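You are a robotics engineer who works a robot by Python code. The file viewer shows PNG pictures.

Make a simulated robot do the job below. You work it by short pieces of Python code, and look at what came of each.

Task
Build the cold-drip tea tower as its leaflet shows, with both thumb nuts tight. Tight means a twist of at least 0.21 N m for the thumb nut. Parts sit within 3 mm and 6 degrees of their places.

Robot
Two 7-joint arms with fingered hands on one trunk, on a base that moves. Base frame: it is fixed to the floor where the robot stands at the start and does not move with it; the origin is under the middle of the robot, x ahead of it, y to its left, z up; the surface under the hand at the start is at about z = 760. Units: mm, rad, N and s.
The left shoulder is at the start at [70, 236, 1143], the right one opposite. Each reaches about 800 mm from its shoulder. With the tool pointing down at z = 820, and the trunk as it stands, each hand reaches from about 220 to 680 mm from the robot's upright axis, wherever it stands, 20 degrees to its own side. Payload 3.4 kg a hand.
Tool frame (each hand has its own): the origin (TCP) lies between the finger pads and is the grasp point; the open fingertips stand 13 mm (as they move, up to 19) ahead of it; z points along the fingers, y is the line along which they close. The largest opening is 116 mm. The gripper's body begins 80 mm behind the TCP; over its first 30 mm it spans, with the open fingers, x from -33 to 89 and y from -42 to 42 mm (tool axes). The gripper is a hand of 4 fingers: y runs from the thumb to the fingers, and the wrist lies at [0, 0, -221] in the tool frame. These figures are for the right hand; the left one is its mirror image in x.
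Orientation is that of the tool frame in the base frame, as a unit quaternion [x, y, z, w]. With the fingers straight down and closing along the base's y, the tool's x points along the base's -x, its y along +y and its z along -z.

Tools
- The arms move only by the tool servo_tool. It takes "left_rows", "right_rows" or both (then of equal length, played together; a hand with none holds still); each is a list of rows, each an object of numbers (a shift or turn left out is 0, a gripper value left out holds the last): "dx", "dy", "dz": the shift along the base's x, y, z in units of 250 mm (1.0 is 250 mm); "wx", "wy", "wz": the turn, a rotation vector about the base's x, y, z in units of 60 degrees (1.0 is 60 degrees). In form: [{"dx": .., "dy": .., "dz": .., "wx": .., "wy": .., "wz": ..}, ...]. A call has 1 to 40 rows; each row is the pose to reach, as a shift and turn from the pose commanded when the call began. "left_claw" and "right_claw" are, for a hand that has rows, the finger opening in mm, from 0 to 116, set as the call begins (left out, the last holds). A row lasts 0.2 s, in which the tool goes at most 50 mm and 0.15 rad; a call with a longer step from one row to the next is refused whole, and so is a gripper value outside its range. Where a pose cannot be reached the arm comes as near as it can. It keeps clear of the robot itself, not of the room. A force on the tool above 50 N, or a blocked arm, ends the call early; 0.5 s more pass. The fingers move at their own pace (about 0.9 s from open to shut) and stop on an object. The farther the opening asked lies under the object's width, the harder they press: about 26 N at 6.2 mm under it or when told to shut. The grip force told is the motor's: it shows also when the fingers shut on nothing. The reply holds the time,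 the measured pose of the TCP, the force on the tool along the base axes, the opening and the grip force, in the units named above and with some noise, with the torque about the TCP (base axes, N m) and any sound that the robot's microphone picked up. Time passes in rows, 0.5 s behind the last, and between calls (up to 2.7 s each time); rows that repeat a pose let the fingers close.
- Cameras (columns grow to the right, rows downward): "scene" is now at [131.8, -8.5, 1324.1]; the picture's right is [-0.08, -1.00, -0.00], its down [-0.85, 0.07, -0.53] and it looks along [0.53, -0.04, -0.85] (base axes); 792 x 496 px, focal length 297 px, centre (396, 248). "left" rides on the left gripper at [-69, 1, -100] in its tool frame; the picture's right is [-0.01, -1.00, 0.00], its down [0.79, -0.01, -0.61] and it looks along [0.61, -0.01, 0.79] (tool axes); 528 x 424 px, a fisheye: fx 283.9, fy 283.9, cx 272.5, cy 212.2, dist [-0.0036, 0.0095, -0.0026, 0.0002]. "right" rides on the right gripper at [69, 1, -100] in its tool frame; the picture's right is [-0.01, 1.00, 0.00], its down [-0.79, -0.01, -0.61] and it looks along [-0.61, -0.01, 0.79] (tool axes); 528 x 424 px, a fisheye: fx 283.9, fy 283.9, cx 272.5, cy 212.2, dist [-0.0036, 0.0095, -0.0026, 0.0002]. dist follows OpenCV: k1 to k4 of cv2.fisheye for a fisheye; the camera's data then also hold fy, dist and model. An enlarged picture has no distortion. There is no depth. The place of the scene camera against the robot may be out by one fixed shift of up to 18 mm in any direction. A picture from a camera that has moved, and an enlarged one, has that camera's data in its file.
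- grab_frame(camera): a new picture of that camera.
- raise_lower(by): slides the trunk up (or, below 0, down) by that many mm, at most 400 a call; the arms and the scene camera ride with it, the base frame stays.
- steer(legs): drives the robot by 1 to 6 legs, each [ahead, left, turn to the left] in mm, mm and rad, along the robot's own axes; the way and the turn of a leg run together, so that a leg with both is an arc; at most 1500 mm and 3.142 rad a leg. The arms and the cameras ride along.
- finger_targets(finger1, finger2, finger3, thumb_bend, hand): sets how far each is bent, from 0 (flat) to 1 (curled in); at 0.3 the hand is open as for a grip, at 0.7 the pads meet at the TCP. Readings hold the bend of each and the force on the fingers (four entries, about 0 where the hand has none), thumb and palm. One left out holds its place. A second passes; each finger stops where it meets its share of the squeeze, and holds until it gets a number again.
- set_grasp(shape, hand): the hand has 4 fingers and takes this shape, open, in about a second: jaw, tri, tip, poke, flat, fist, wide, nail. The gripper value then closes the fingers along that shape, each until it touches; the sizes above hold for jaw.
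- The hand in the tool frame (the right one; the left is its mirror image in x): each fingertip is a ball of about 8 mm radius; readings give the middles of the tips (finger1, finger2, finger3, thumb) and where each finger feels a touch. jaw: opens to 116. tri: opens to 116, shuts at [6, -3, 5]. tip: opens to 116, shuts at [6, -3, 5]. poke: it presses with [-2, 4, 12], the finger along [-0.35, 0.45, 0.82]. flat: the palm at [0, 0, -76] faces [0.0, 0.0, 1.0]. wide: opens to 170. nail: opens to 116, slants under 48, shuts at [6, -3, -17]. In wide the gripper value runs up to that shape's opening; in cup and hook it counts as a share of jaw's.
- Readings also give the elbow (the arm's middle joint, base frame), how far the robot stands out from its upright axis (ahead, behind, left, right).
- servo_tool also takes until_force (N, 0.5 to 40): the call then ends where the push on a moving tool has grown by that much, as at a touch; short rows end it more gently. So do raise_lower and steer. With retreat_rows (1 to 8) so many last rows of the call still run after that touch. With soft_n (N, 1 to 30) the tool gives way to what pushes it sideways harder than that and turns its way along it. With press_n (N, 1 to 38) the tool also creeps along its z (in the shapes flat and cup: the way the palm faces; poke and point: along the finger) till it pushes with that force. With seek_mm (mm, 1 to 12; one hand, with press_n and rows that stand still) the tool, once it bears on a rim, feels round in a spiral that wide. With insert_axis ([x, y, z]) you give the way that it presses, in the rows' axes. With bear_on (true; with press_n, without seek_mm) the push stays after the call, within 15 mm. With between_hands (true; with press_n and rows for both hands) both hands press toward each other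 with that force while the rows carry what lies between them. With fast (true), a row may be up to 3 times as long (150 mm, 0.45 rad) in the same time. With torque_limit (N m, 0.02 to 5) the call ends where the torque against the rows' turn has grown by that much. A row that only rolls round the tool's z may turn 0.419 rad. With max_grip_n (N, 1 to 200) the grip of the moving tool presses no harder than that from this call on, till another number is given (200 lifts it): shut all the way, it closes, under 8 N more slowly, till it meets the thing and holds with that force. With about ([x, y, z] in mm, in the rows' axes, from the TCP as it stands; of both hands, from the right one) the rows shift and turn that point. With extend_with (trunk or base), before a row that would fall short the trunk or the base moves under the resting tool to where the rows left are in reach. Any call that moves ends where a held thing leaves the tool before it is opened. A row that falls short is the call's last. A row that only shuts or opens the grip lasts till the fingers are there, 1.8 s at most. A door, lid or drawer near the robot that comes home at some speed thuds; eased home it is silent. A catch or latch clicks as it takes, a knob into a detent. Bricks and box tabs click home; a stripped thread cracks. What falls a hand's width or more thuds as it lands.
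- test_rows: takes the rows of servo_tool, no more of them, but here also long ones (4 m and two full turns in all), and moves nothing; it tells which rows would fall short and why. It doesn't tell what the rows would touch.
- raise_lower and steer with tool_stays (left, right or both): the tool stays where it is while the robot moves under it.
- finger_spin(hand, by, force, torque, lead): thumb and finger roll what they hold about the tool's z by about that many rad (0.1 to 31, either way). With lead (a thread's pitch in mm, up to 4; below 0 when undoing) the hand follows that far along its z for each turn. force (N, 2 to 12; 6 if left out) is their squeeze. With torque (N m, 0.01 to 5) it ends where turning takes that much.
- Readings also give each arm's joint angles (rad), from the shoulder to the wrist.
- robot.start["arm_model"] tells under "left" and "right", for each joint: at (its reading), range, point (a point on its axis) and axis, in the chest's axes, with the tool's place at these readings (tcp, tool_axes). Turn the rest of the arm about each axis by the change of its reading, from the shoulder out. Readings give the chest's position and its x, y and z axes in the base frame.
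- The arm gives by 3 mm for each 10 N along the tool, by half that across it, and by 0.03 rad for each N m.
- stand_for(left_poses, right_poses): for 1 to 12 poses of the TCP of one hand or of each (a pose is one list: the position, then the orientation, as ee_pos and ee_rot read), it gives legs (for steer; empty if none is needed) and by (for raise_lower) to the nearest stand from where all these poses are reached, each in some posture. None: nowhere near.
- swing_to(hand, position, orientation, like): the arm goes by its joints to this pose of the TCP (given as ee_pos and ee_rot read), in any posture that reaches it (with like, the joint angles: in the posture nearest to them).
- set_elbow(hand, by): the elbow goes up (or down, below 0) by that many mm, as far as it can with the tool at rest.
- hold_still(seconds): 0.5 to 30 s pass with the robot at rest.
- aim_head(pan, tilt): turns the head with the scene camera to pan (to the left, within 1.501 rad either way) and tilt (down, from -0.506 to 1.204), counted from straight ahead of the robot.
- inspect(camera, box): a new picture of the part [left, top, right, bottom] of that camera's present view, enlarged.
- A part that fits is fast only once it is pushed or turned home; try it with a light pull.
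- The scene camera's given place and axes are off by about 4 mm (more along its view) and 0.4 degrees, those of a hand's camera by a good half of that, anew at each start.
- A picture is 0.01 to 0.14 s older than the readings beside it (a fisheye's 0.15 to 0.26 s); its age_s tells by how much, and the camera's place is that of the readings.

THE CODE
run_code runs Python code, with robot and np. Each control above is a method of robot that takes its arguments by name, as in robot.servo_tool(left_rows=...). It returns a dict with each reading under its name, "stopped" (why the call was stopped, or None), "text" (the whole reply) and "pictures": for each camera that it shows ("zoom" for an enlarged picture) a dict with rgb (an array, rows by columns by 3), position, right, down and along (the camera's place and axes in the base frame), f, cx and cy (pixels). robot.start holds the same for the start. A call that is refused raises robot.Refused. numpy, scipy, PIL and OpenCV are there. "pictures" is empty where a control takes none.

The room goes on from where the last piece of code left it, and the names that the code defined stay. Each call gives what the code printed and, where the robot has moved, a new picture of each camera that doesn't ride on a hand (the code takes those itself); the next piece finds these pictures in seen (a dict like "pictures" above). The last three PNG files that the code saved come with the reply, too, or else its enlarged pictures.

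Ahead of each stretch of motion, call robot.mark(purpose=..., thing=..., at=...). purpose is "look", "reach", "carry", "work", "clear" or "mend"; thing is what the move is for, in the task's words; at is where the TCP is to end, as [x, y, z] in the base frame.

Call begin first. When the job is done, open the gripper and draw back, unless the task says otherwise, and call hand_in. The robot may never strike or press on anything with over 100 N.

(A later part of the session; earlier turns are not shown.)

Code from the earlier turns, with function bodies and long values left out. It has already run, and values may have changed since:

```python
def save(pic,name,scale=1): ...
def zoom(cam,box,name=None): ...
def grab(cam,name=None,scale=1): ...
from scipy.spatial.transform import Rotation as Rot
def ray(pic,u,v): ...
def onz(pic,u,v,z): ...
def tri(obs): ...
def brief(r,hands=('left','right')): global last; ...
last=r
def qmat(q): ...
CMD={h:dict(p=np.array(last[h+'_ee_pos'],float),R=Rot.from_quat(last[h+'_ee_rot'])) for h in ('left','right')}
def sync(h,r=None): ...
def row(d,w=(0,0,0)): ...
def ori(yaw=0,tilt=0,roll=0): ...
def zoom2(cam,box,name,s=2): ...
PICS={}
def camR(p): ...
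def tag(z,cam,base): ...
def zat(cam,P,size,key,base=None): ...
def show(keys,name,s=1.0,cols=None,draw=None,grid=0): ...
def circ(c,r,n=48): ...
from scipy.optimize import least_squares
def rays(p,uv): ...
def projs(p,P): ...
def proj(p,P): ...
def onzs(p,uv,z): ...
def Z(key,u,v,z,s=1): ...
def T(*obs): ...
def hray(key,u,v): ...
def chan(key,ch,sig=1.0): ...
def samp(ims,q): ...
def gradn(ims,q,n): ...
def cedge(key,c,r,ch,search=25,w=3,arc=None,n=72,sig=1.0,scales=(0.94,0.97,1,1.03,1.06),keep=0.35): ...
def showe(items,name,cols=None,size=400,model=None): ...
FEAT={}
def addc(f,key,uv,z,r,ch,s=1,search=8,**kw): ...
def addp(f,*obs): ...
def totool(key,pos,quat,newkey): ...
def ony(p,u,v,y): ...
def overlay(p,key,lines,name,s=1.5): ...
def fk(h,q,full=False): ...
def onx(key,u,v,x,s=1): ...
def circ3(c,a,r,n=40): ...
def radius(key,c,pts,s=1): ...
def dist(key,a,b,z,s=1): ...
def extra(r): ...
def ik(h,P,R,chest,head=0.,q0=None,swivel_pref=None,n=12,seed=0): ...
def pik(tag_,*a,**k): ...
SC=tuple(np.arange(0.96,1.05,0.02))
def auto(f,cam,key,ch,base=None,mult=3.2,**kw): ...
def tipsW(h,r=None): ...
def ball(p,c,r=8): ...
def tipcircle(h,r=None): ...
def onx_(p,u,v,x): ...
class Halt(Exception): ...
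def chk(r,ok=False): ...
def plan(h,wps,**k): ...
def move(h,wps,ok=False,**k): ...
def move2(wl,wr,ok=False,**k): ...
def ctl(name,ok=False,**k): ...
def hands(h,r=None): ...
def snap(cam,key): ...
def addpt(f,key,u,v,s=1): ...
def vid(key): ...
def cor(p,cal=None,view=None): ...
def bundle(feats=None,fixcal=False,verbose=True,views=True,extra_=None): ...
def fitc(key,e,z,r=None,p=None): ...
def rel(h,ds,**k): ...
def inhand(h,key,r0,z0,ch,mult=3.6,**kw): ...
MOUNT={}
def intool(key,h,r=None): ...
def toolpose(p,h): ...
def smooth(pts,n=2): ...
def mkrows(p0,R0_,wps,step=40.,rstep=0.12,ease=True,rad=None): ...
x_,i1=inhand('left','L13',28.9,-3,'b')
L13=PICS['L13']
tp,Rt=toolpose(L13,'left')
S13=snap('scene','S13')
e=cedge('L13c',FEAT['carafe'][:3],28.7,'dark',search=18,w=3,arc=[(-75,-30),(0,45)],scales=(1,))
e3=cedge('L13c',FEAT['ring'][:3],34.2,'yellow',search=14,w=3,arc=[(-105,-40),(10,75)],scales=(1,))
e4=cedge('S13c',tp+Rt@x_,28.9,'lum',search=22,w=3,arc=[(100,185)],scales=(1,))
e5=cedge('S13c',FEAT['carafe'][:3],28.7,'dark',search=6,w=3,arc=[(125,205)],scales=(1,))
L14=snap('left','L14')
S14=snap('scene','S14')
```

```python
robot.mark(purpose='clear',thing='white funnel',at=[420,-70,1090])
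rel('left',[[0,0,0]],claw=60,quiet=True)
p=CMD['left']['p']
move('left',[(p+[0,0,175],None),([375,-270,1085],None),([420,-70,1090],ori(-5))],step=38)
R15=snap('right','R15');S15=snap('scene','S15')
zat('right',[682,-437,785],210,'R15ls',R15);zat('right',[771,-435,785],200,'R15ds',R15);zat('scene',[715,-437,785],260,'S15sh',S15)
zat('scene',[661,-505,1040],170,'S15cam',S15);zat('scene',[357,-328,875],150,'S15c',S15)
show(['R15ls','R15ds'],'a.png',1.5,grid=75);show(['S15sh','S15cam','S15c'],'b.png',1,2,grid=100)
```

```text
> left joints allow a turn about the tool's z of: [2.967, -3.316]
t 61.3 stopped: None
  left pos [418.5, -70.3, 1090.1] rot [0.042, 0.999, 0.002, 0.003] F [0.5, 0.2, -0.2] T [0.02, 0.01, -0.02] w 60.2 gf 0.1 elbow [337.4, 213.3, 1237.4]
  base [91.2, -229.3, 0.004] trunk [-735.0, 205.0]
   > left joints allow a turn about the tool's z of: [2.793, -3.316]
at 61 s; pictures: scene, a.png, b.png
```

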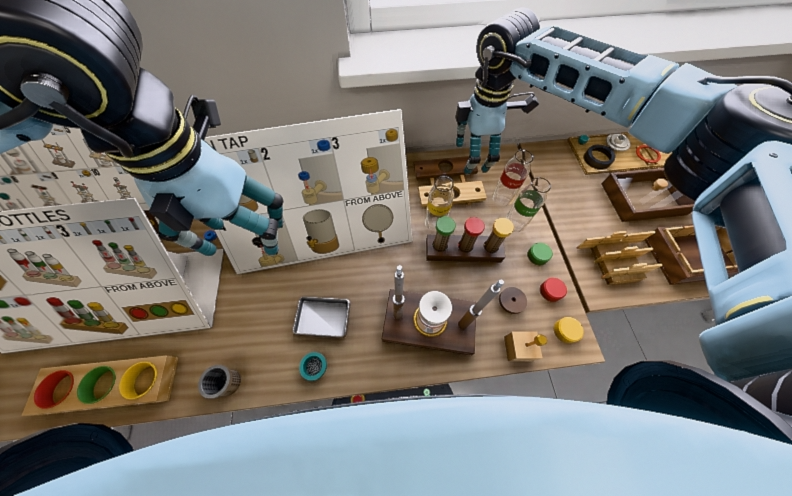

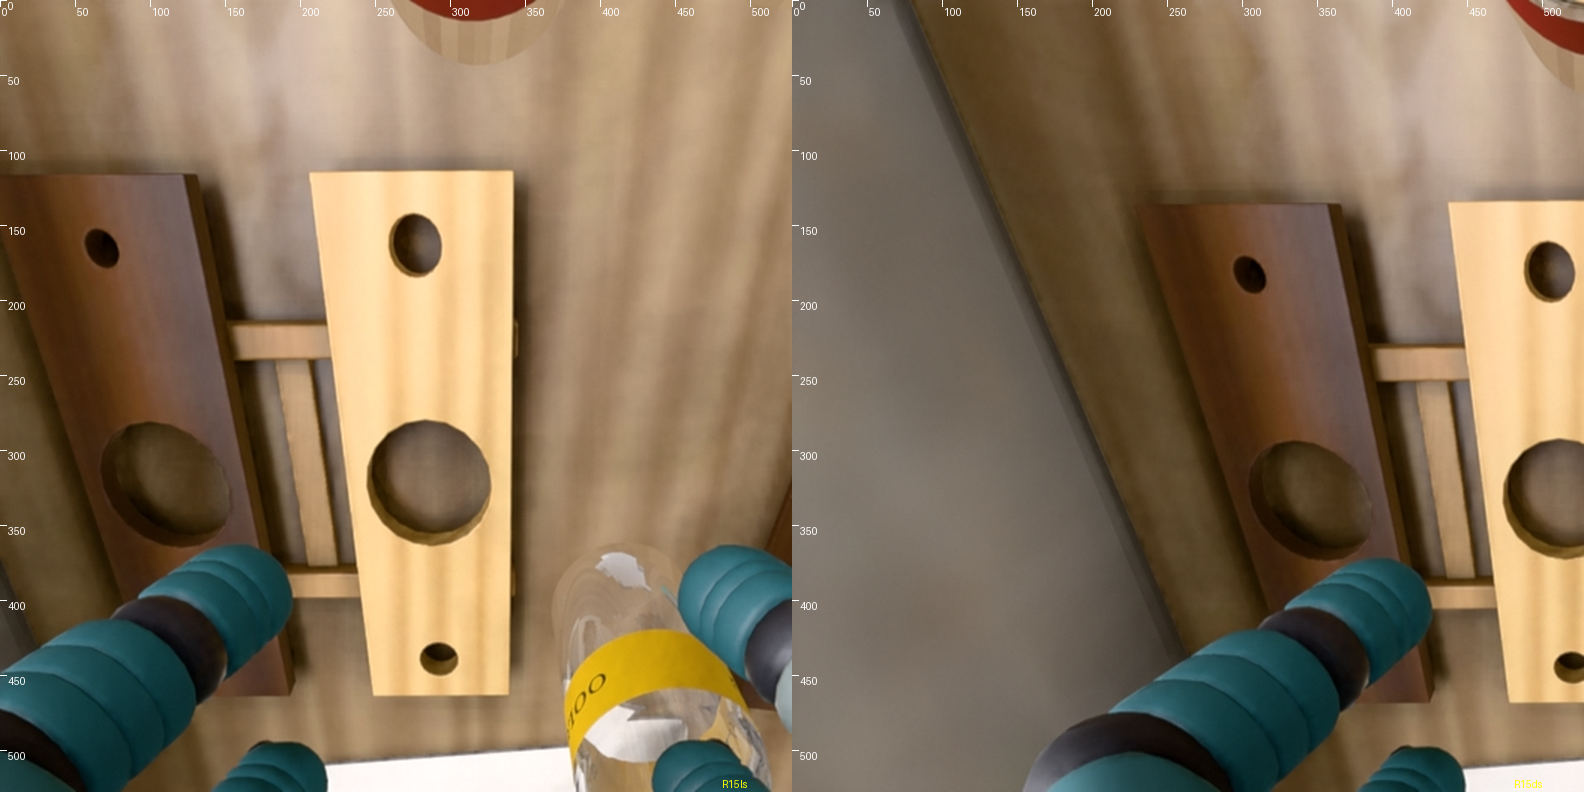

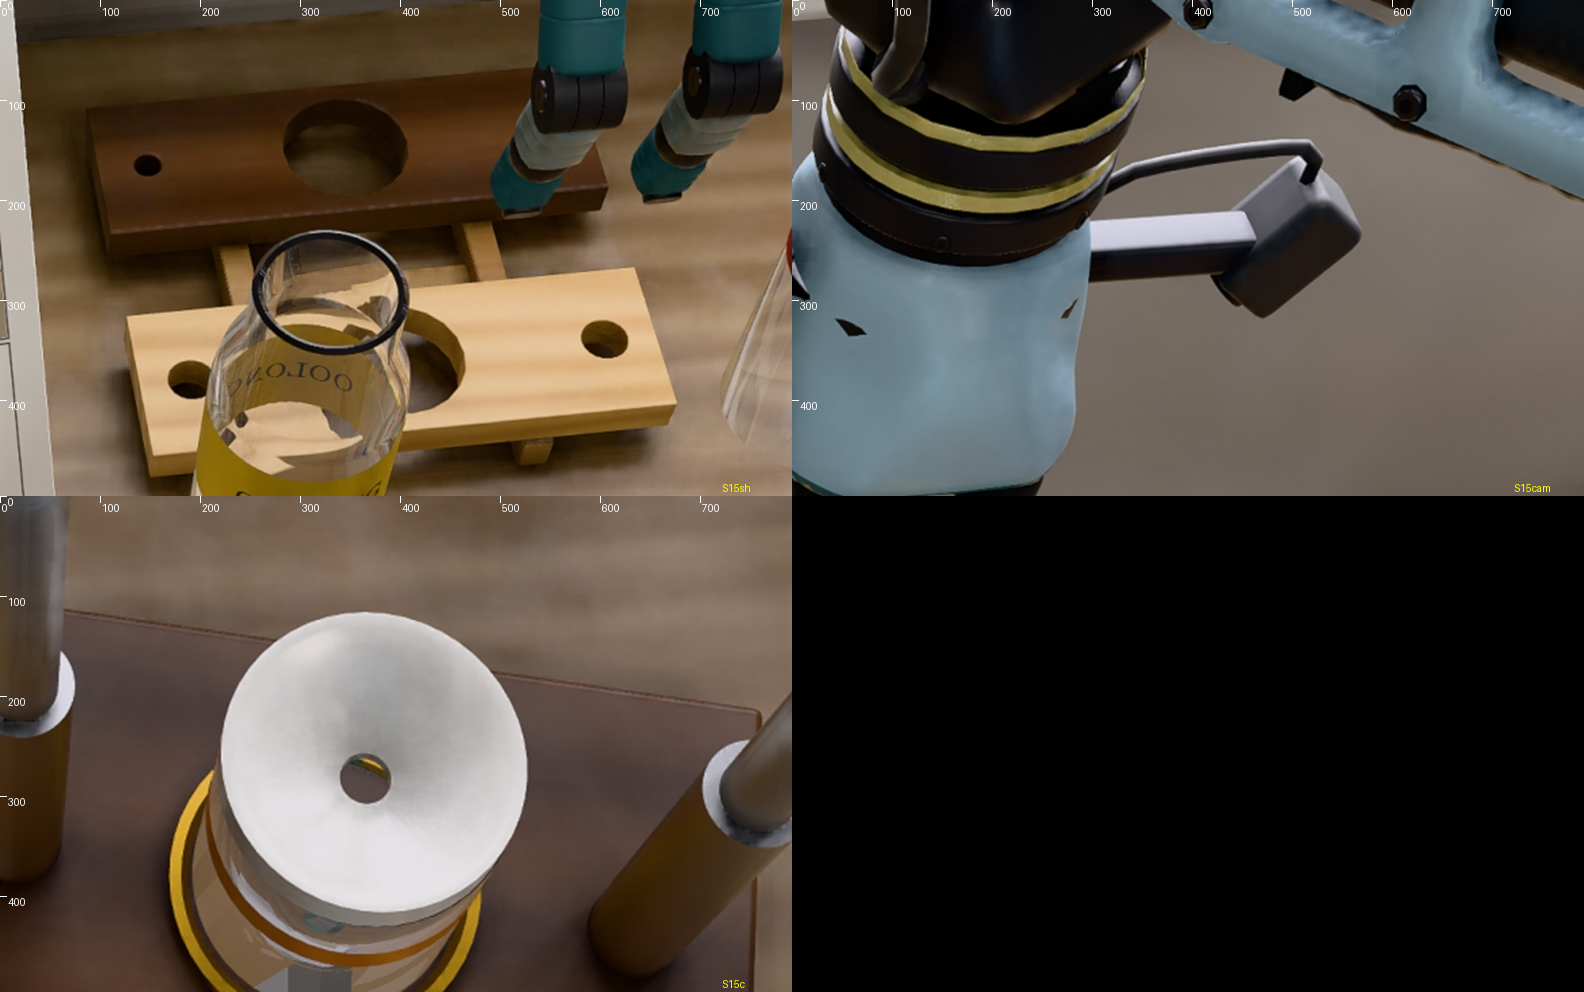

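```python
FEAT['funnel']=np.array([357.3,-327.9,883,28.9]); k,e=addc('funnel','S15c',None,883,28.9,'b',search=10,w=3,scales=SC); print('funnel',fitc(k,e,883.2))
s=1.5
for f,ru,su in [('lsR',(415,245),(604,339)),('lsNR',(513,170),(677,404)),('lsFR',(310,172),(635,268)),('lsFL',(374,695),(125,316)),('lsNL',(509,694),(150,455)),('lsL',(439,659),(190,379))]:
    if f=='lsR': addpt(f,'R15ls',*ru,s);addpt(f,'S15sh',*su)
    else: addp(f,('R15ls',*ru,s),('S15sh',*su))
addpt('dsR','R15ls',101,248,s); addpt('dsC','S15sh',345,147)
addp('dsL',('S15sh',147,165),('R1shelves',622,536,1.5))
addp('oolong',('R1shelves',545,374,1.5),('S2shelves',402,335),('S0c',301,80),('S15sh',330,293))
bundle(verbose=['lsR','lsL','lsNR','lsFR','lsFL','lsNL','dsR','dsL','dsC','oolong'])
print('rail R far/near',T(('R15ls',330,359,s),('S15sh',472,283)),'rails at z772',[Z('R15ls',u,v,772,s).round(0).tolist() for u,v in[(280,321),(280,359),(320,570),(320,597)]])
print('cross rail z772',[Z('R15ls',u,v,772,s).round(0).tolist() for u,v in[(277,361),(310,361)]],'z766',[Z('R15ls',u,v,766,s).round(0).tolist() for u,v in[(277,361),(310,361)]])
print('cross rail by scene',[(z,Z('S15sh',440,267,z).round(0).tolist()) for z in(764,766,768,772)], 'shelf lower edge',[(z,Z('S15sh',668,425,z).round(1).tolist()) for z in(772,774)])
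print('oolong r',np.linalg.norm(Z('S15sh',253,293,916)-Z('S15sh',409,293,916))/2,np.linalg.norm(Z('S15sh',205,400,870)-Z('S15sh',408,400,870))/2)
print('red top',T(('R1bottles',338,551,1.5),('S0c',456,35),('S15',522,152)),'green top',T(('R1bottles',278,427,1.5),('S15',541,185)))
tp,Rt=toolpose(R15,'right')
Q=cor(PICS['S15cam']); Q=dict(Q); Q['position']=Rt.T@(Q['position']-tp)
for k in('right','down','along'):Q[k]=Rt.T@Q[k]
for y in (10,12,14,16): print(y,[ony(Q,u,v,y).round(0).tolist() for u,v in[(470,318),(568,238),(537,198),(440,280)]],[ony(Q,u,v,-y+4).round(0).tolist() for u,v in[(508,157),(440,210)]])
```

```text
funnel (array([ 357.7, -328. ,  883.2,   29. ]), 0.03)
scene [-0.4  1.1 -4.8] [-0.08, -0.04, 0.03] sd [1.4 2.2 3.5] [0.06, 0.06, 0.06]
left [-2.2  0.9  7.7] [-0.41, 0.01, 0.24] sd [0.7 1.1 1.4] [0.11, 0.1, 0.1]
right [ 0.2  1.9 -2.1] [0.13, 0.03, 0.0] sd [0.4 1.  1.3] [0.06, 0.07, 0.07]
shift [ 6.6 -5.6  5. ] cost 62.4
lsR [ 682.  -504.2  784.1    0. ] sd [0.7 0.6 1.9] {'R1shelves': 0.02, 'S2shelves': 0.21, 'S0c': 0.69, 'R15ls': 0.15, 'S15sh': 0.08}
dsR [ 771.7 -502.6  784.5   -0. ] sd [1.  0.7 2.1] {'R1shelves': 0.13, 'S2shelves': 0.17, 'R15ls': 0.06}
dsC [ 769.8 -434.4  785.2    0. ] sd [1.6 0.9 2.5] {'R1shelves': 0.15, 'S2shelves': 0.11, 'S15sh': 0.02}
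lsNR [ 654.4 -521.4  784.     0. ] sd [0.7 0.7 2. ] {'R15ls': 0.19, 'S15sh': 0.17}
lsFR [ 709.5 -520.4  784.5   -0. ] sd [0.9 0.7 2.2] {'R15ls': 0.25, 'S15sh': 0.22}
lsFL [ 707.2 -350.7  783.8   -0. ] sd [0.9 0.7 2. ] {'R15ls': 0.2, 'S15sh': 0.08}
lsNL [ 652.  -351.3  783.5   -0. ] sd [0.8 0.6 2. ] {'R15ls': 0.4, 'S15sh': 0.16}
lsL [ 679.9 -368.1  783.9    0. ] sd [0.8 0.6 2. ] {'R15ls': 0.13, 'S15sh': 0.06}
dsL [ 770.5 -366.8  783.3   -0. ] sd [4.3 1.  5.4] {'S15sh': 0.05, 'R1shelves': 0.11}
oolong [ 606.8 -381.8  915.4    0. ] sd [0.9 0.6 2. ] {'R1shelves': 0.24, 'S2shelves': 0.26, 'S0c': 0.45, 'S15sh': 0.07}
rail R far/near (array([ 713.6, -471. ,  775.2]), [2.8, 2.8]) rails at z772 [[727.0, -483.0, 772.0], [728.0, -472.0, 772.0], [725.0, -400.0, 772.0], [726.0, -389.0, 772.0]]
cross rail z772 [[730.0, -472.0, 772.0], [719.0, -472.0, 772.0]] z766 [[731.0, -471.0, 766.0], [720.0, -471.0, 766.0]]
cross rail by scene [(764, [733.0, -464.0, 764.0]), (766, [731.0, -463.0, 766.0]), (768, [729.0, -462.0, 768.0]), (772, [726.0, -461.0, 772.0])] shelf lower edge [(772, [654.8, -522.0, 772.0]), (774, [653.4, -521.1, 774.0])]
oolong r 20.218351322545487 28.046341019476408
red top (array([ 664.4, -568.5,  919.5]), [3.1, 4.6, 7.7]) green top (array([ 582.1, -582.3,  917.4]), [0.1, 0.1])
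10 [[78.0, 10.0, -98.0], [91.0, 10.0, -117.0], [80.0, 10.0, -127.0], [67.0, 10.0, -109.0]] [[80.0, -6.0, -125.0], [70.0, -6.0, -114.0]]
12 [[76.0, 12.0, -100.0], [90.0, 12.0, -119.0], [79.0, 12.0, -129.0], [65.0, 12.0, -111.0]] [[81.0, -8.0, -124.0], [71.0, -8.0, -112.0]]
14 [[75.0, 14.0, -102.0], [89.0, 14.0, -120.0], [77.0, 14.0, -131.0], [64.0, 14.0, -112.0]] [[83.0, -10.0, -122.0], [72.0, -10.0, -110.0]]
16 [[73.0, 16.0, -104.0], [87.0, 16.0, -122.0], [76.0, 16.0, -132.0], [63.0, 16.0, -114.0]] [[84.0, -12.0, -121.0], [74.0, -12.0, -109.0]]
at 61 s; pictures: none, as the robot has not moved
```

```python
LS=(FEAT['lsR'][:2]+FEAT['lsL'][:2])/2; d=FEAT['lsL'][:2]-FEAT['lsR'][:2]; yawLS=np.degrees(np.arctan2(d[1],d[0])); print(LS,yawLS)
Rg=ori(yawLS); G=np.r_[LS,783.7]-Rg.apply([-9,22,0]); print(G, toolpose(R15,'right')[0], last['right_ee_pos'], CMD['right']['p'])
move('right',[(G+[0,0,60],Rg),(G,Rg)],test=True)
print(last['chest position'])
```

```text
[ 680.9 -436.1] 90.8510353261837
[ 703.1 -444.8  783.7] [ 662.4 -448.3  940.1] [660.8, -450.4, 938.0] [ 660. -449.  940.]
right hand would fall short: row 5, 6 (row 5: the arm is stretched; short by 8.0 mm and 0.0 rad; the last pose is in reach with the trunk moved by -50.0 mm; with extend_with the robot looks for a place from which the rows are in reach)
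right fingertips at the last pose, as now bent (base frame): [[666.0, -464.0, 779.0], [666.0, -426.0, 779.0], [742.0, -425.0, 779.0], [742.0, -463.0, 778.0]]
[92.9, -229.7, 1227.6]
at 61 s; pictures: scene
```

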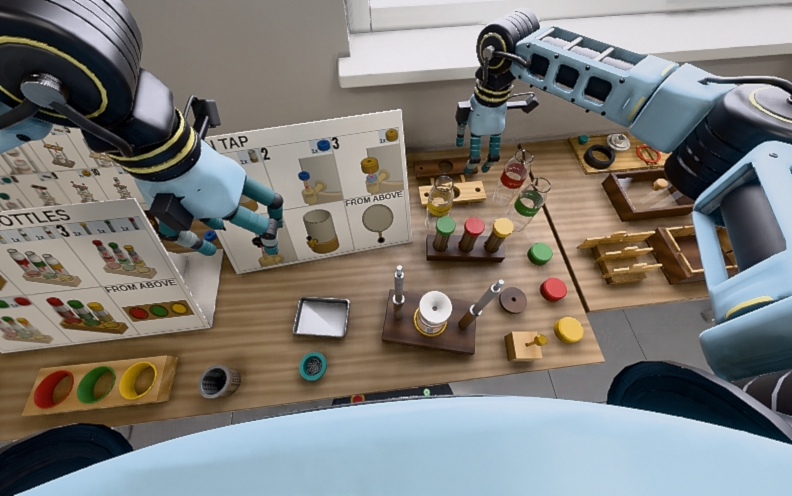

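```python
robot.mark(purpose='reach',thing='light shelf (step 4)',at=G.round(1).tolist())
move('right',[(G+[0,0,135],Rg)],quiet=True)
ctl('finger_targets',finger1=0.305,finger2=0.305,finger3=0.615,thumb_bend=0.615,hand='right')
hands('right')
ctl('raise_lower',by=-70)
R16=snap('right','R16');show(['R16'],'a.png',2,draw=[([FEAT[f][:3] for f in('lsNR','lsFR','lsFL','lsNL','lsNR')],'red')])
```

```text
> right joints allow a turn about the tool's z of: [2.618, -3.316]
t 64.4 stopped: None
  left pos [418.6, -70.5, 1090.4] rot [0.042, 0.999, 0.001, 0.003] F [0.3, -0.3, -0.6] T [0.05, 0.01, 0.02] w 60.2 gf 0.0 elbow [337.4, 213.3, 1237.4]
  right pos [704.4, -443.6, 917.6] rot [0.714, -0.7, 0.0, 0.0] F [-1.1, 0.8, -0.5] T [-0.01, 0.02, 0.01] w 53.7 gf 0.2 elbow [418.8, -546.5, 1187.1]
  base [91.2, -229.3, 0.004] trunk [-735.0, 205.0]
  right tips [[19.1, 46.9, 6.3], [-18.9, 46.3, 4.9], [-18.6, -21.7, 5.5], [19.3, -20.0, 5.3]] forces [0.1, 0.0, 0.0, 0.0, 0.0, 0.0] bend [0.43, 0.43, 0.6, 0.61] touch None
t 66.0 stopped: None
  left pos [419.4, -70.0, 1021.8] rot [0.042, 0.999, 0.001, 0.003] F [0.7, 1.1, -1.0] T [0.03, 0.0, 0.02] w 60.2 gf 0.1 elbow [337.9, 213.3, 1171.8]
  right pos [704.8, -443.2, 848.6] rot [0.714, -0.7, 0.0, 0.0] F [0.3, -0.6, 0.4] T [-0.02, 0.0, 0.0] w 67.1 gf 0.0 elbow [419.8, -547.2, 1118.2]
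  base [91.2, -229.3, 0.004] trunk [-665.0, 275.0]
at 66 s; pictures: scene, a.png
```

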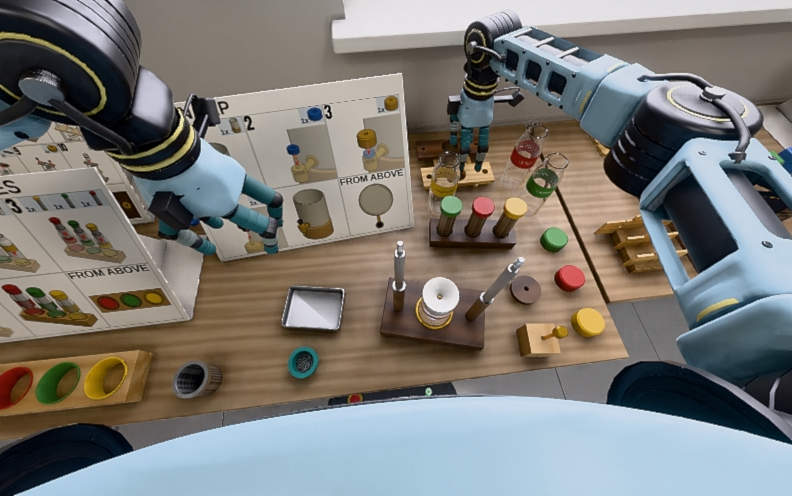

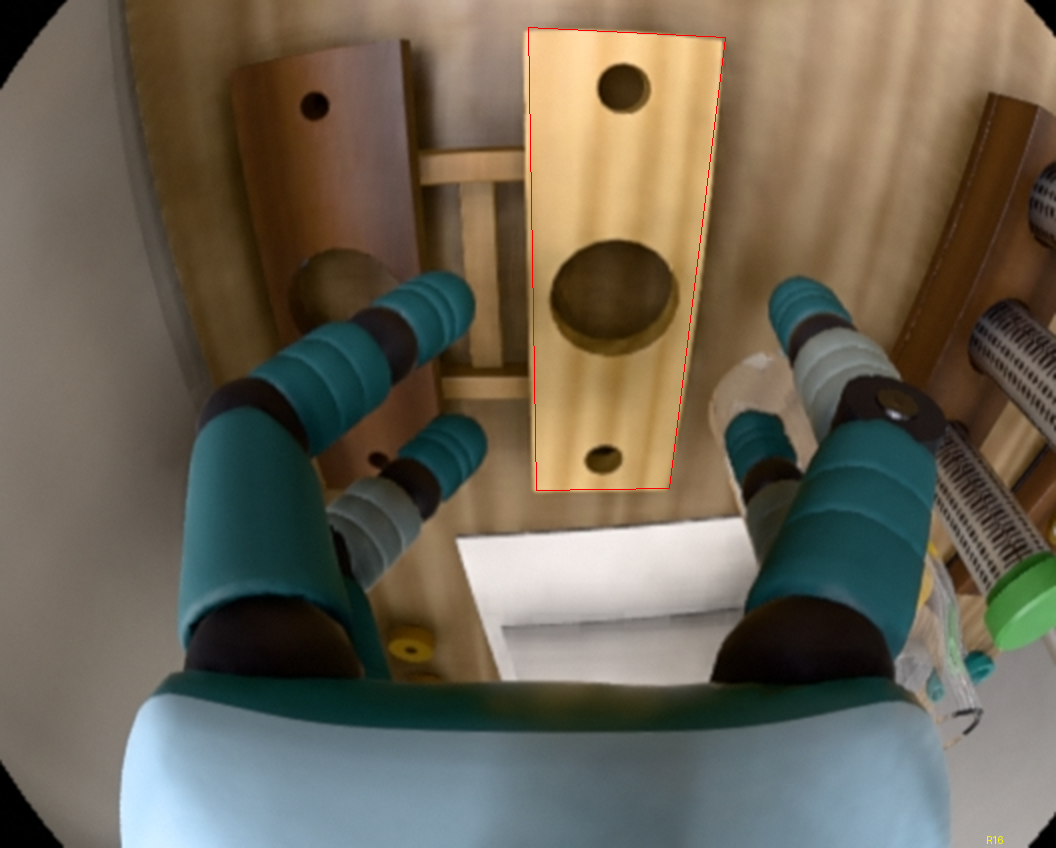

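```python
hands('right')
r=robot.grab_frame(camera='right'); print(r.keys()); print(r['text'][:1500])
R16=snap('right','R16'); print(toolpose(R16,'right')[0])
show(['R16'],'a.png',1.5,draw=[([FEAT[f][:3] for f in('lsNR','lsFR','lsFL','lsNL','lsNR')],'red')])
```

```text
right tips [[18.9, 60.3, 5.3], [-18.9, 55.6, 6.1], [-19.2, -20.8, 4.9], [19.3, -20.0, 5.3]] forces [0.1, 0.0, 0.0, 0.0, 0.1, 0.1] bend [0.34, 0.37, 0.61, 0.61] touch None
dict_keys(['stopped', 'text', 'taken', 'pictures'])
taken
[ 706.7 -442.5  850.3]
at 66 s; pictures: a.png
```

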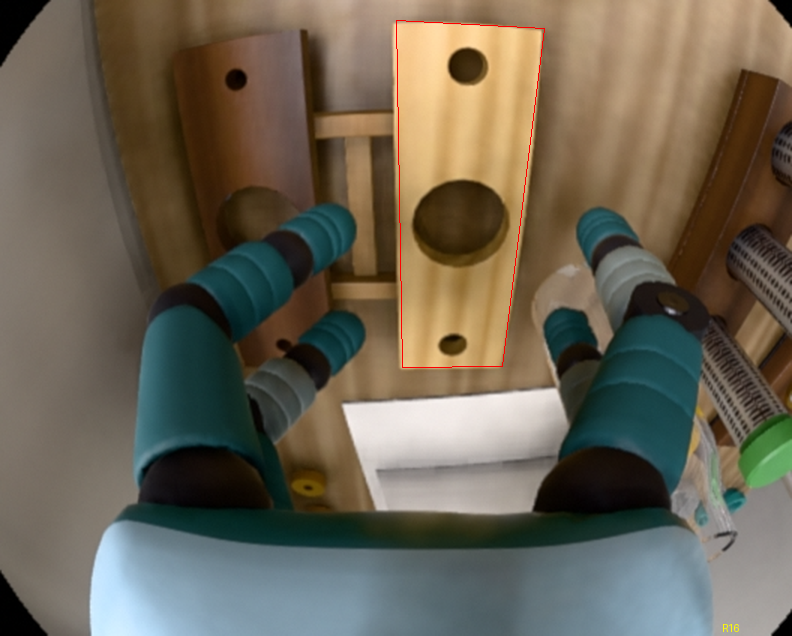

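```python
MOUNT['right']=(np.array([69.,1,-100]),MOUNT['right'][1]); MOUNT['left']=(np.array([-70.,1.2,-100.5]),MOUNT['left'][1])
move('right',[(G+[0,0,22],Rg)],step=20)
hands('right')
R17=snap('right','R17');show(['R17'],'a.png',1.5,draw=[([FEAT[f][:3] for f in('lsNR','lsFR','lsFL','lsNL','lsNR')],'red')])
```

```text
t 67.5 stopped: None
  right pos [703.9, -446.0, 805.3] rot [0.711, -0.703, -0.001, 0.0] F [0.2, -0.8, -0.3] T [-0.01, 0.04, 0.04] w 72.6 gf 0.1 elbow [413.7, -535.6, 1098.0]
  base [91.2, -229.3, 0.004] trunk [-665.0, 275.0]
   > right joints allow a turn about the tool's z of: [2.618, -3.316]
  right tips [[18.4, 66.5, 4.2], [-18.9, 66.2, 4.8], [-19.2, -20.8, 4.9], [19.3, -20.0, 5.3]] forces [0.1, 0.0, 0.1, 0.1, 0.1, 0.0] bend [0.3, 0.3, 0.61, 0.61] touch None
at 67 s; pictures: scene, a.png
```

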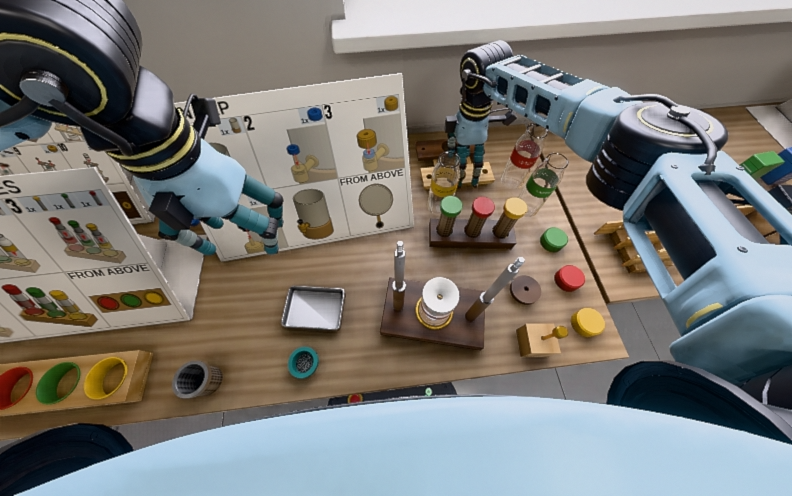

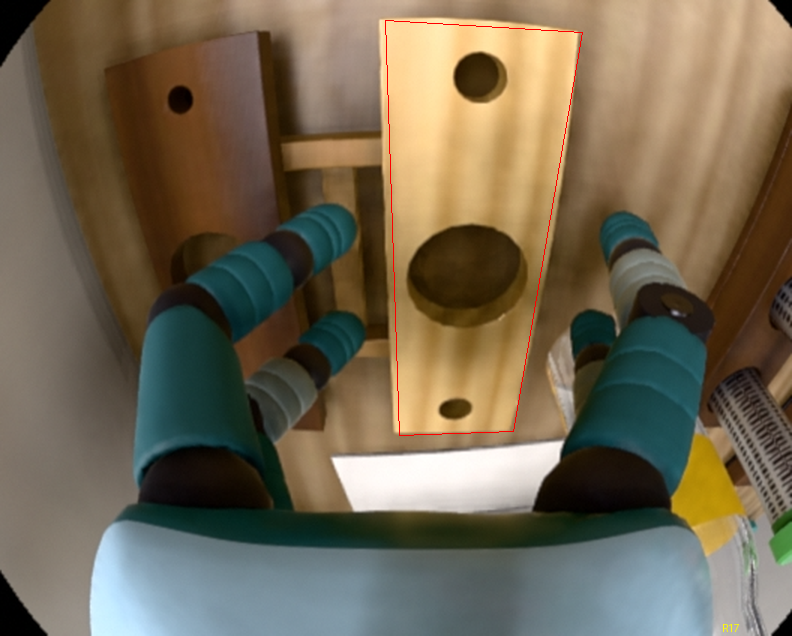

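```python
rel('right',[[0,0.8,-21.5]],step=8,until_force=4)
ctl('finger_targets',finger1=0.46,finger2=0.46,finger3=0.74,thumb_bend=0.74,hand='right')
hands('right')
R18=snap('right','R18');show(['R18'],'a.png',1.5,draw=[([FEAT[f][:3] for f in('lsNR','lsFR','lsFL','lsNL','lsNR')],'red')])
```

```text
t 68.9 stopped: None
  right pos [704.1, -444.9, 783.1] rot [0.71, -0.704, -0.002, 0.001] F [-0.2, 0.6, 0.5] T [-0.02, -0.02, -0.01] w 72.6 gf 0.1 elbow [420.3, -523.3, 1087.3]
  base [91.2, -229.3, 0.004] trunk [-665.0, 275.0]
   > right joints allow a turn about the tool's z of: [2.618, -3.316]
t 70.2 stopped: None
  left pos [419.6, -69.9, 1021.4] rot [0.042, 0.999, 0.001, 0.003] F [-0.4, 0.5, -0.1] T [0.03, -0.02, -0.02] w 60.2 gf 0.1 elbow [338.1, 214.3, 1166.7]
  right pos [704.2, -444.8, 782.9] rot [0.711, -0.704, -0.002, 0.0] F [-0.1, 0.6, 0.3] T [0.01, -0.01, 0.0] w 54.2 gf 7.7 elbow [420.3, -523.3, 1087.3]
  base [91.2, -229.3, 0.004] trunk [-665.0, 275.0]
  right tips [[20.0, 67.7, 2.4], [-18.9, 65.0, 4.4], [-19.2, -5.8, 2.7], [18.1, -1.3, 3.0]] forces [3.5, 4.0, 1.2, 0.1, 6.7, 0.1] bend [0.3, 0.31, 0.72, 0.73] touch [[19.6, 58.7, -0.5], [-17.8, 57.8, -0.5], [-19.2, 0.8, 2.7], [18.4, 3.0, 3.6]]
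at 70 s; pictures: scene, a.png
```

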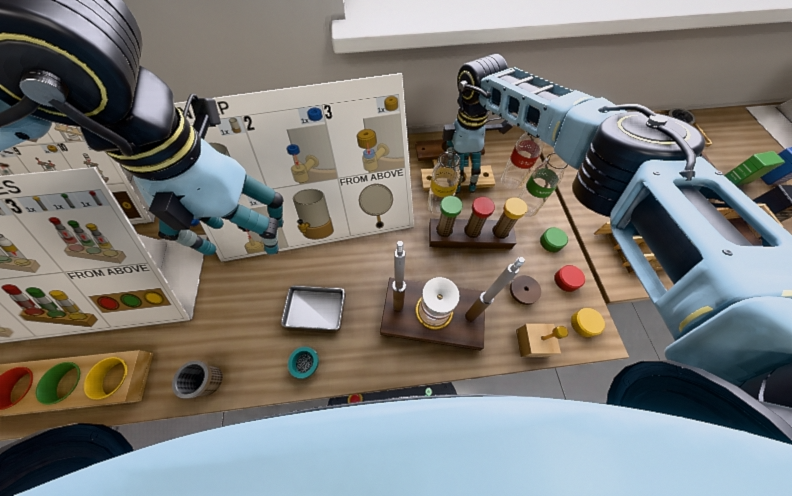

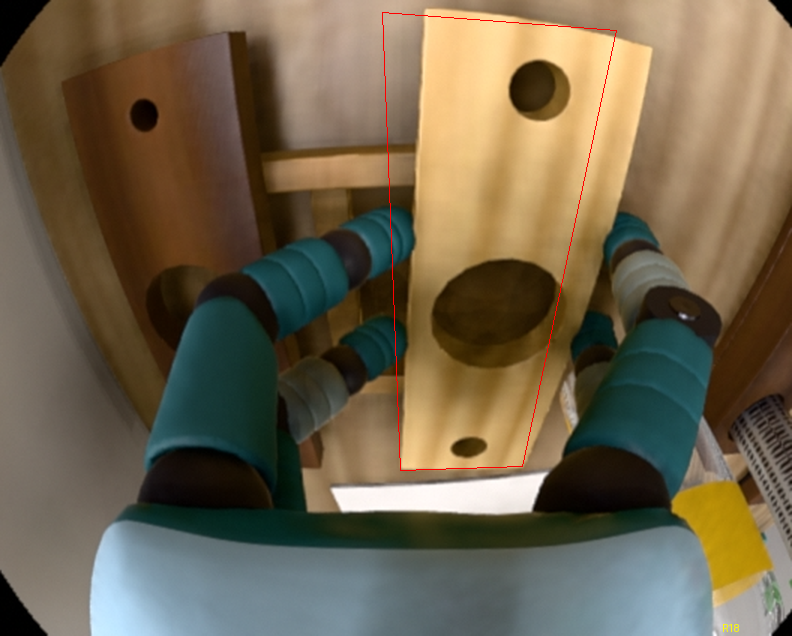

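```python
robot.mark(purpose='mend',thing='light shelf, better grip',at=G.round(1).tolist())
ctl('finger_targets',finger3=0.655,thumb_bend=0.655,hand='right')
hands('right')
ctl('finger_targets',finger1=0.5,finger2=0.5,hand='right')
hands('right')
R19=snap('right','R19');show(['R19'],'a.png',1.5,draw=[([FEAT[f][:3] for f in('lsNR','lsFR','lsFL','lsNL','lsNR')],'red')])
```

```text
t 71.4 stopped: None
  left pos [419.5, -69.9, 1021.4] rot [0.042, 0.999, 0.001, 0.003] F [-0.1, -0.5, -0.9] T [0.05, 0.01, 0.0] w 60.2 gf 0.0 elbow [338.1, 214.3, 1166.7]
  right pos [704.1, -444.8, 783.2] rot [0.711, -0.704, -0.002, 0.0] F [-1.5, -1.0, -0.7] T [-0.02, -0.02, -0.01] w 64.1 gf 0.5 elbow [420.3, -523.3, 1087.3]
  base [91.2, -229.3, 0.004] trunk [-665.0, 275.0]
  right tips [[19.4, 65.4, 3.4], [-18.9, 65.0, 4.4], [-19.3, -13.1, 2.9], [18.1, -13.0, 3.9]] forces [0.0, 0.2, 0.1, 0.0, 0.0, 0.1] bend [0.3, 0.31, 0.67, 0.66] touch None
t 72.8 stopped: None
  left pos [419.6, -69.8, 1021.3] rot [0.042, 0.999, 0.001, 0.003] F [-0.1, -0.1, -0.5] T [0.01, 0.04, 0.01] w 60.2 gf 0.1 elbow [338.1, 214.3, 1166.7]
  right pos [704.3, -444.7, 783.3] rot [0.711, -0.704, -0.002, 0.0] F [0.7, -0.1, 0.2] T [0.01, 0.0, 0.02] w 53.3 gf 8.6 elbow [420.3, -523.3, 1087.3]
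  base [91.2, -229.3, 0.004] trunk [-665.0, 275.0]
  right tips [[18.7, 55.0, 6.1], [-19.4, 52.1, 6.8], [-19.1, -15.2, 3.4], [19.6, -13.1, 3.8]] forces [4.4, 3.9, 2.9, 0.0, 5.8, 0.1] bend [0.38, 0.39, 0.65, 0.66] touch [[18.6, 48.1, 1.8], [-18.4, 46.9, 3.1], [-18.6, -9.2, 3.3], [17.8, -7.5, 3.8]]
at 73 s; pictures: scene, a.png
```

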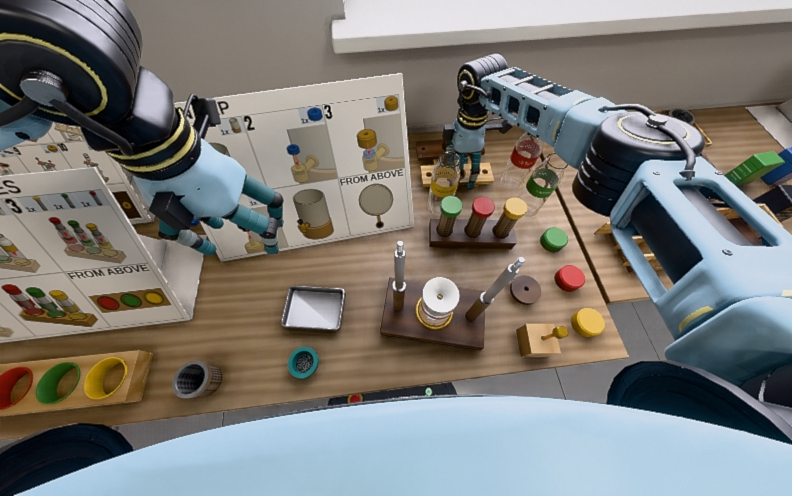

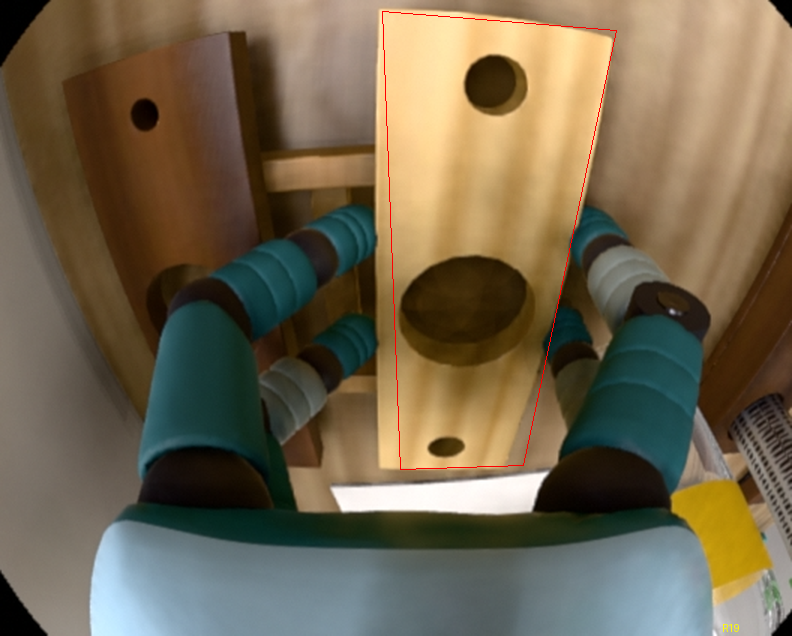

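```python
def cedge3(key,p,C,Rm,r,ch,search=10,w=3,n=48,arc=None,sig=1.0,scales=(1,)):
    """as cedge, for a circle at C with axes Rm, camera p given in the same frame"""
    q=dict(p); q['position']=Rm.T@(p['position']-C)
    for k in('right','down','along'): q[k]=Rm.T@p[k]
    global cor
    old=cor; cor=lambda *_a,**_k:q
    try: return cedge(key,np.zeros(3),r,ch,search=search,w=w,n=n,arc=arc,sig=sig,scales=scales)
    finally: cor=old
def shelfpose(key,x0,rh,ch,h='right',search=25,rc=21.,show_=True):
    b=snap(h,key); tp,Rt=toolpose(b,h); x=np.array(x0,float); E=[]
    holes=[(68,rh),(0,rc),(-68,rh)]
    for i,(hx,r) in enumerate(holes):
        Rm=Rot.from_rotvec(x[3:]).as_matrix(); C=x[:3]+Rm@[hx,0,0]
        zat(h,tp+Rt@C,max(r*3.2,42),f'{key}h{i}',b); p=intool(f'{key}h{i}',h)
        E.append((f'{key}h{i}',cedge3(f'{key}h{i}',p,C,Rm,r,ch,search=search,w=4,sig=1.5,scales=(.96,1,1.04)),p))
    def f(x):
        Rm=Rot.from_rotvec(x[3:6]).as_matrix(); out=[]
        for (k,e,p),(hx,r),dr in zip(E,holes,(x[6],x[7],x[6])):
            o,d=rays(p,e); o=Rm.T@(o-x[:3]); d=d@Rm; X=o+d*(-o[2]/d[:,2])[:,None]; out.append(np.hypot(X[:,0]-hx,X[:,1])-r-dr)
        return np.r_[np.concatenate(out),x[6]*2,x[7]*2]
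    s=least_squares(f,np.r_[x,0,0],loss='soft_l1',f_scale=.15)
    print(key,'shelf top centre in tool',s.x[:3],'rot deg',np.degrees(s.x[3:6]),'dr',s.x[6:].round(2).tolist(),'res',round(float(np.median(np.abs(s.fun))),2))
    if show_: showe([(k,e) for k,e,p in E],'a.png',size=400)
    return s.x[:6]
xs0=shelfpose('R19',[-9,19.7,-0.7,0,0,0.05],7.6,'dark',search=30)
robot.mark(purpose='carry',thing='light shelf onto the rods',at=[376,-342,915])
rel('right',[[0,0,10]],step=5)
hands('right')
```

```text
R19 shelf top centre in tool [-9.2 18.7  0.5] rot deg [0.2 0.1 2.5] dr [0.03, 0.19] res 0.05
t 73.8 stopped: None
  right pos [702.9, -444.7, 794.5] rot [0.71, -0.704, -0.002, 0.0] F [-0.5, 0.3, -0.1] T [-0.02, -0.01, -0.01] w 53.1 gf 9.4 elbow [419.7, -533.7, 1091.5]
  base [91.2, -229.3, 0.004] trunk [-665.0, 275.0]
   > right joints allow a turn about the tool's z of: [2.618, -3.316]
  right tips [[19.1, 56.2, 5.9], [-18.5, 53.4, 6.1], [-19.1, -15.2, 3.4], [19.1, -12.2, 4.0]] forces [4.6, 4.4, 2.9, 0.0, 6.0, 0.0] bend [0.37, 0.38, 0.66, 0.66] touch [[19.1, 50.4, 2.1], [-17.8, 48.1, 3.0], [-19.5, -7.0, 2.5], [18.1, -6.9, 4.5]]
at 74 s; pictures: scene, a.png
```

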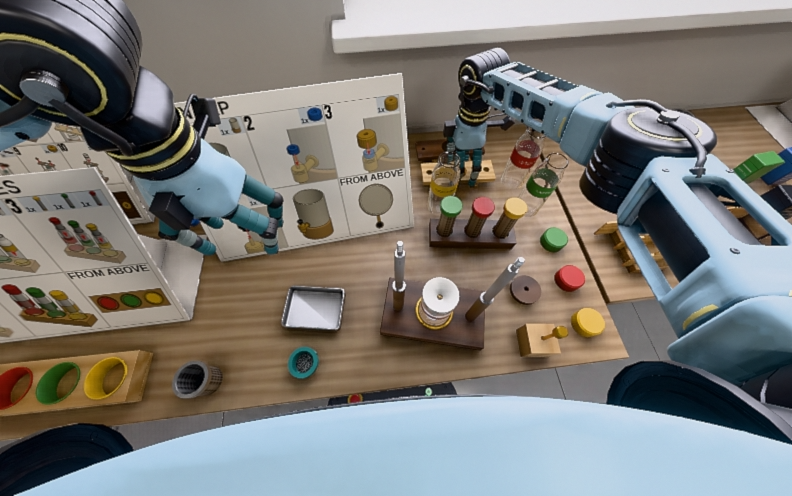

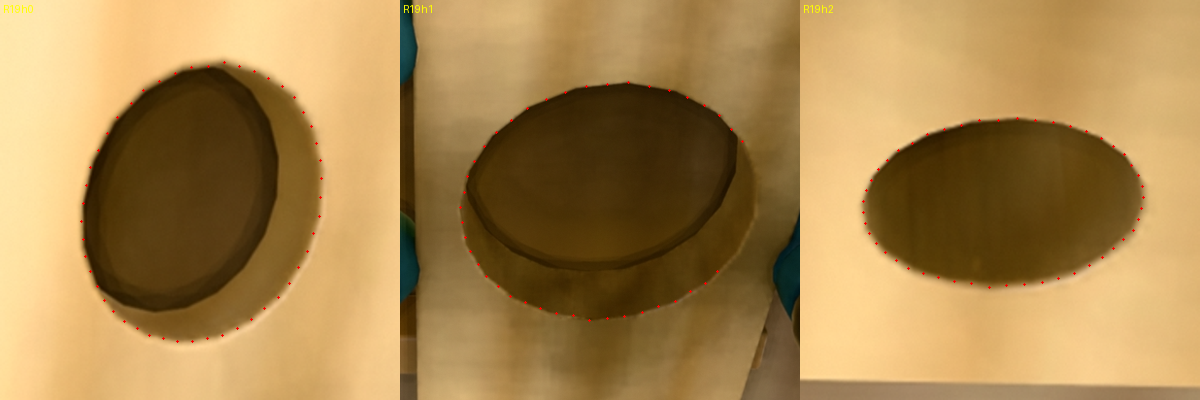

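```python
xs1=shelfpose('R20',xs0,7.6,'dark',search=20)
show(['R20'],'b.png',1.5)
```

```text
R20 shelf top centre in tool [-9.1 20.1  0.2] rot deg [0.2 0.  2.7] dr [0.03, 0.17] res 0.04
at 74 s; pictures: a.png, b.png
```

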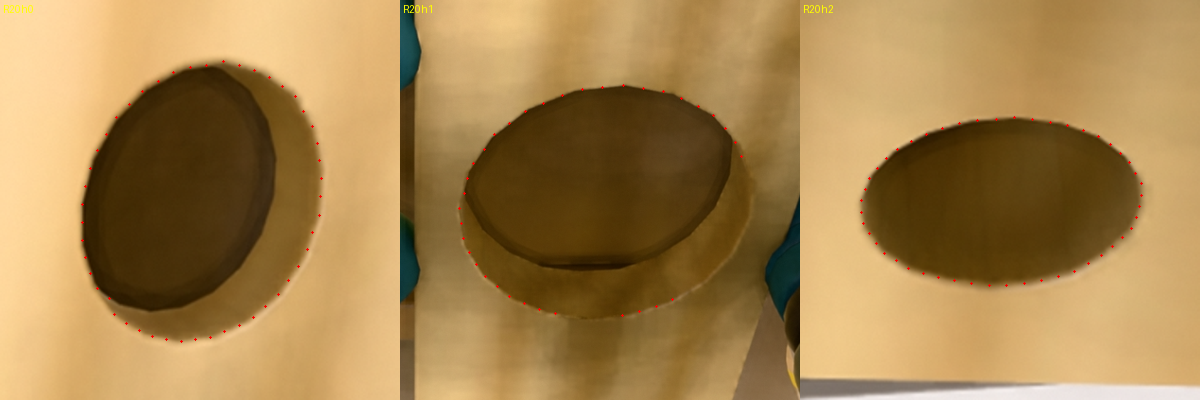

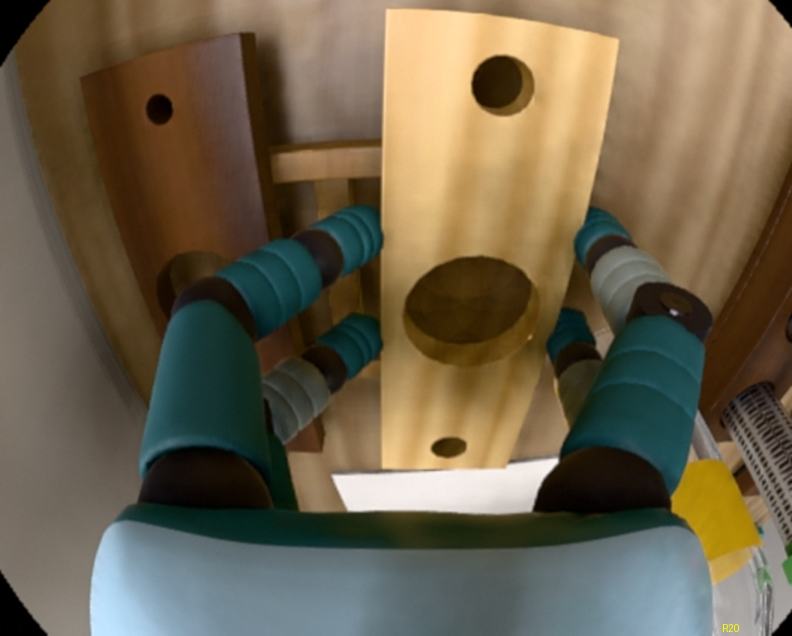

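```python
ctl('raise_lower',by=140)
hands('right')
xs2=shelfpose('R21',xs1,7.6,'dark',search=20)
```

```text
t 76.1 stopped: None
  left pos [419.9, -70.0, 1160.1] rot [0.042, 0.999, 0.001, 0.003] F [0.9, 0.5, 1.7] T [0.0, 0.02, -0.01] w 60.2 gf 0.0 elbow [337.5, 213.1, 1306.4]
  right pos [704.2, -444.0, 933.1] rot [0.71, -0.704, -0.002, 0.0] F [0.4, -0.2, -0.4] T [-0.02, -0.02, 0.01] w 53.1 gf 8.9 elbow [418.3, -529.9, 1230.9]
  base [91.2, -229.3, 0.004] trunk [-805.0, 135.0]
  right tips [[19.1, 56.2, 5.9], [-18.5, 53.4, 6.1], [-19.1, -15.2, 3.4], [19.1, -12.2, 4.0]] forces [4.7, 4.3, 3.0, 0.0, 6.0, 0.1] bend [0.37, 0.38, 0.66, 0.66] touch [[18.7, 50.2, 2.6], [-19.0, 47.9, 2.2], [-18.9, -7.8, 2.0], [18.3, -6.9, 3.8]]
R21 shelf top centre in tool [-9.1 20.   0.2] rot deg [0.2 0.1 2.7] dr [0.03, 0.22] res 0.06
at 76 s; pictures: scene, a.png
```

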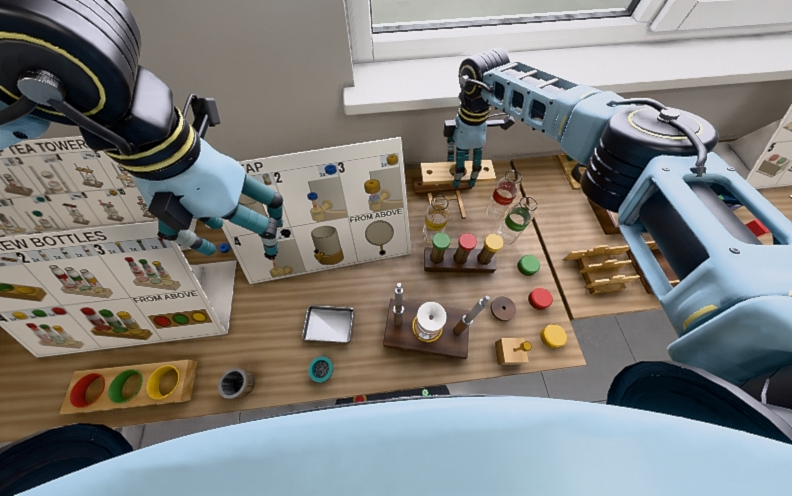

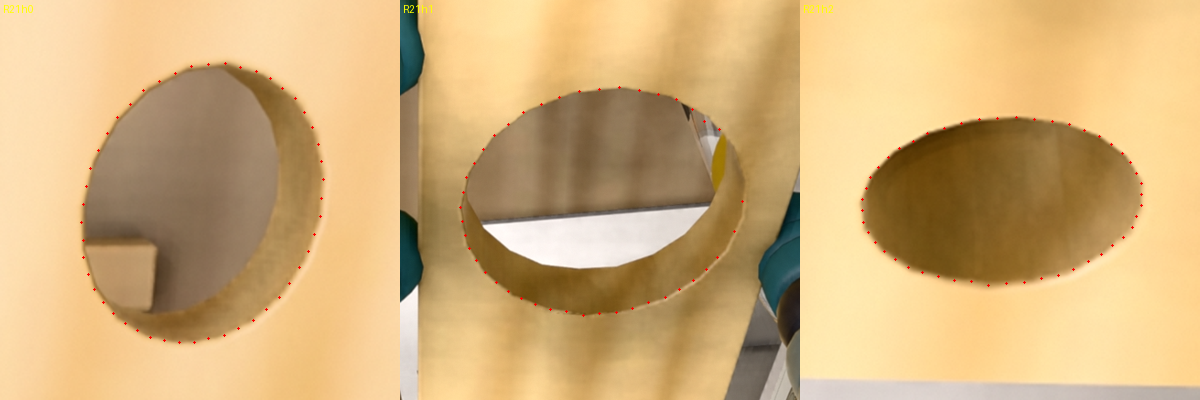

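```python
def shelf_target(xs,ztop,cxy=None,yaw=None):
    d=FEAT['rodL'][:2]-FEAT['rodR'][:2]; yaw=np.degrees(np.arctan2(d[1],d[0])) if yaw is None else yaw
    c=(FEAT['rodL'][:2]+FEAT['rodR'][:2])/2 if cxy is None else cxy
    Rt=ori(yaw)*Rot.from_rotvec(xs[3:]).inv()
    return np.r_[c,ztop]-Rt.apply(xs[:3]),Rt
P1,Rt1=shelf_target(xs2,1061); print(P1,Rt1.as_euler('zyx',degrees=True))
move('right',[(P1+[0,0,25],Rt1),(P1-[0,0,150],Rt1)],test=True)
move('right',[([690,-443,965],None),([480,-380,1075],ori(82)),(P1+[15,-5,18],Rt1),(P1,Rt1)],step=32)
hands('right')
```

```text
[ 375.  -340.8 1061.1] [ 101.7   -0.2 -179.9]
every row is in reach
right fingertips at the last pose, as now bent (base frame): [[315.0, -349.0, 906.0], [325.0, -312.0, 906.0], [393.0, -326.0, 909.0], [382.0, -362.0, 908.0]]
t 79.4 stopped: None
  right pos [373.7, -341.6, 1061.9] rot [-0.634, 0.774, 0.0, -0.001] F [-0.4, -0.5, -1.3] T [-0.01, 0.03, 0.01] w 53.1 gf 8.8 elbow [366.3, -643.6, 1279.3]
  base [91.2, -229.3, 0.004] trunk [-805.0, 135.0]
   > right joints allow a turn about the tool's z of: [1.047, -4.712]
  right tips [[19.1, 56.2, 5.9], [-18.5, 53.4, 6.1], [-18.7, -14.1, 2.9], [19.1, -12.2, 4.0]] forces [4.7, 4.1, 2.9, 0.1, 6.0, 0.1] bend [0.37, 0.38, 0.66, 0.67] touch [[18.3, 49.5, 2.4], [-18.2, 47.6, 2.2], [-19.5, -8.4, 3.1], [17.6, -7.0, 4.1]]
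at 79 s; pictures: scene
```

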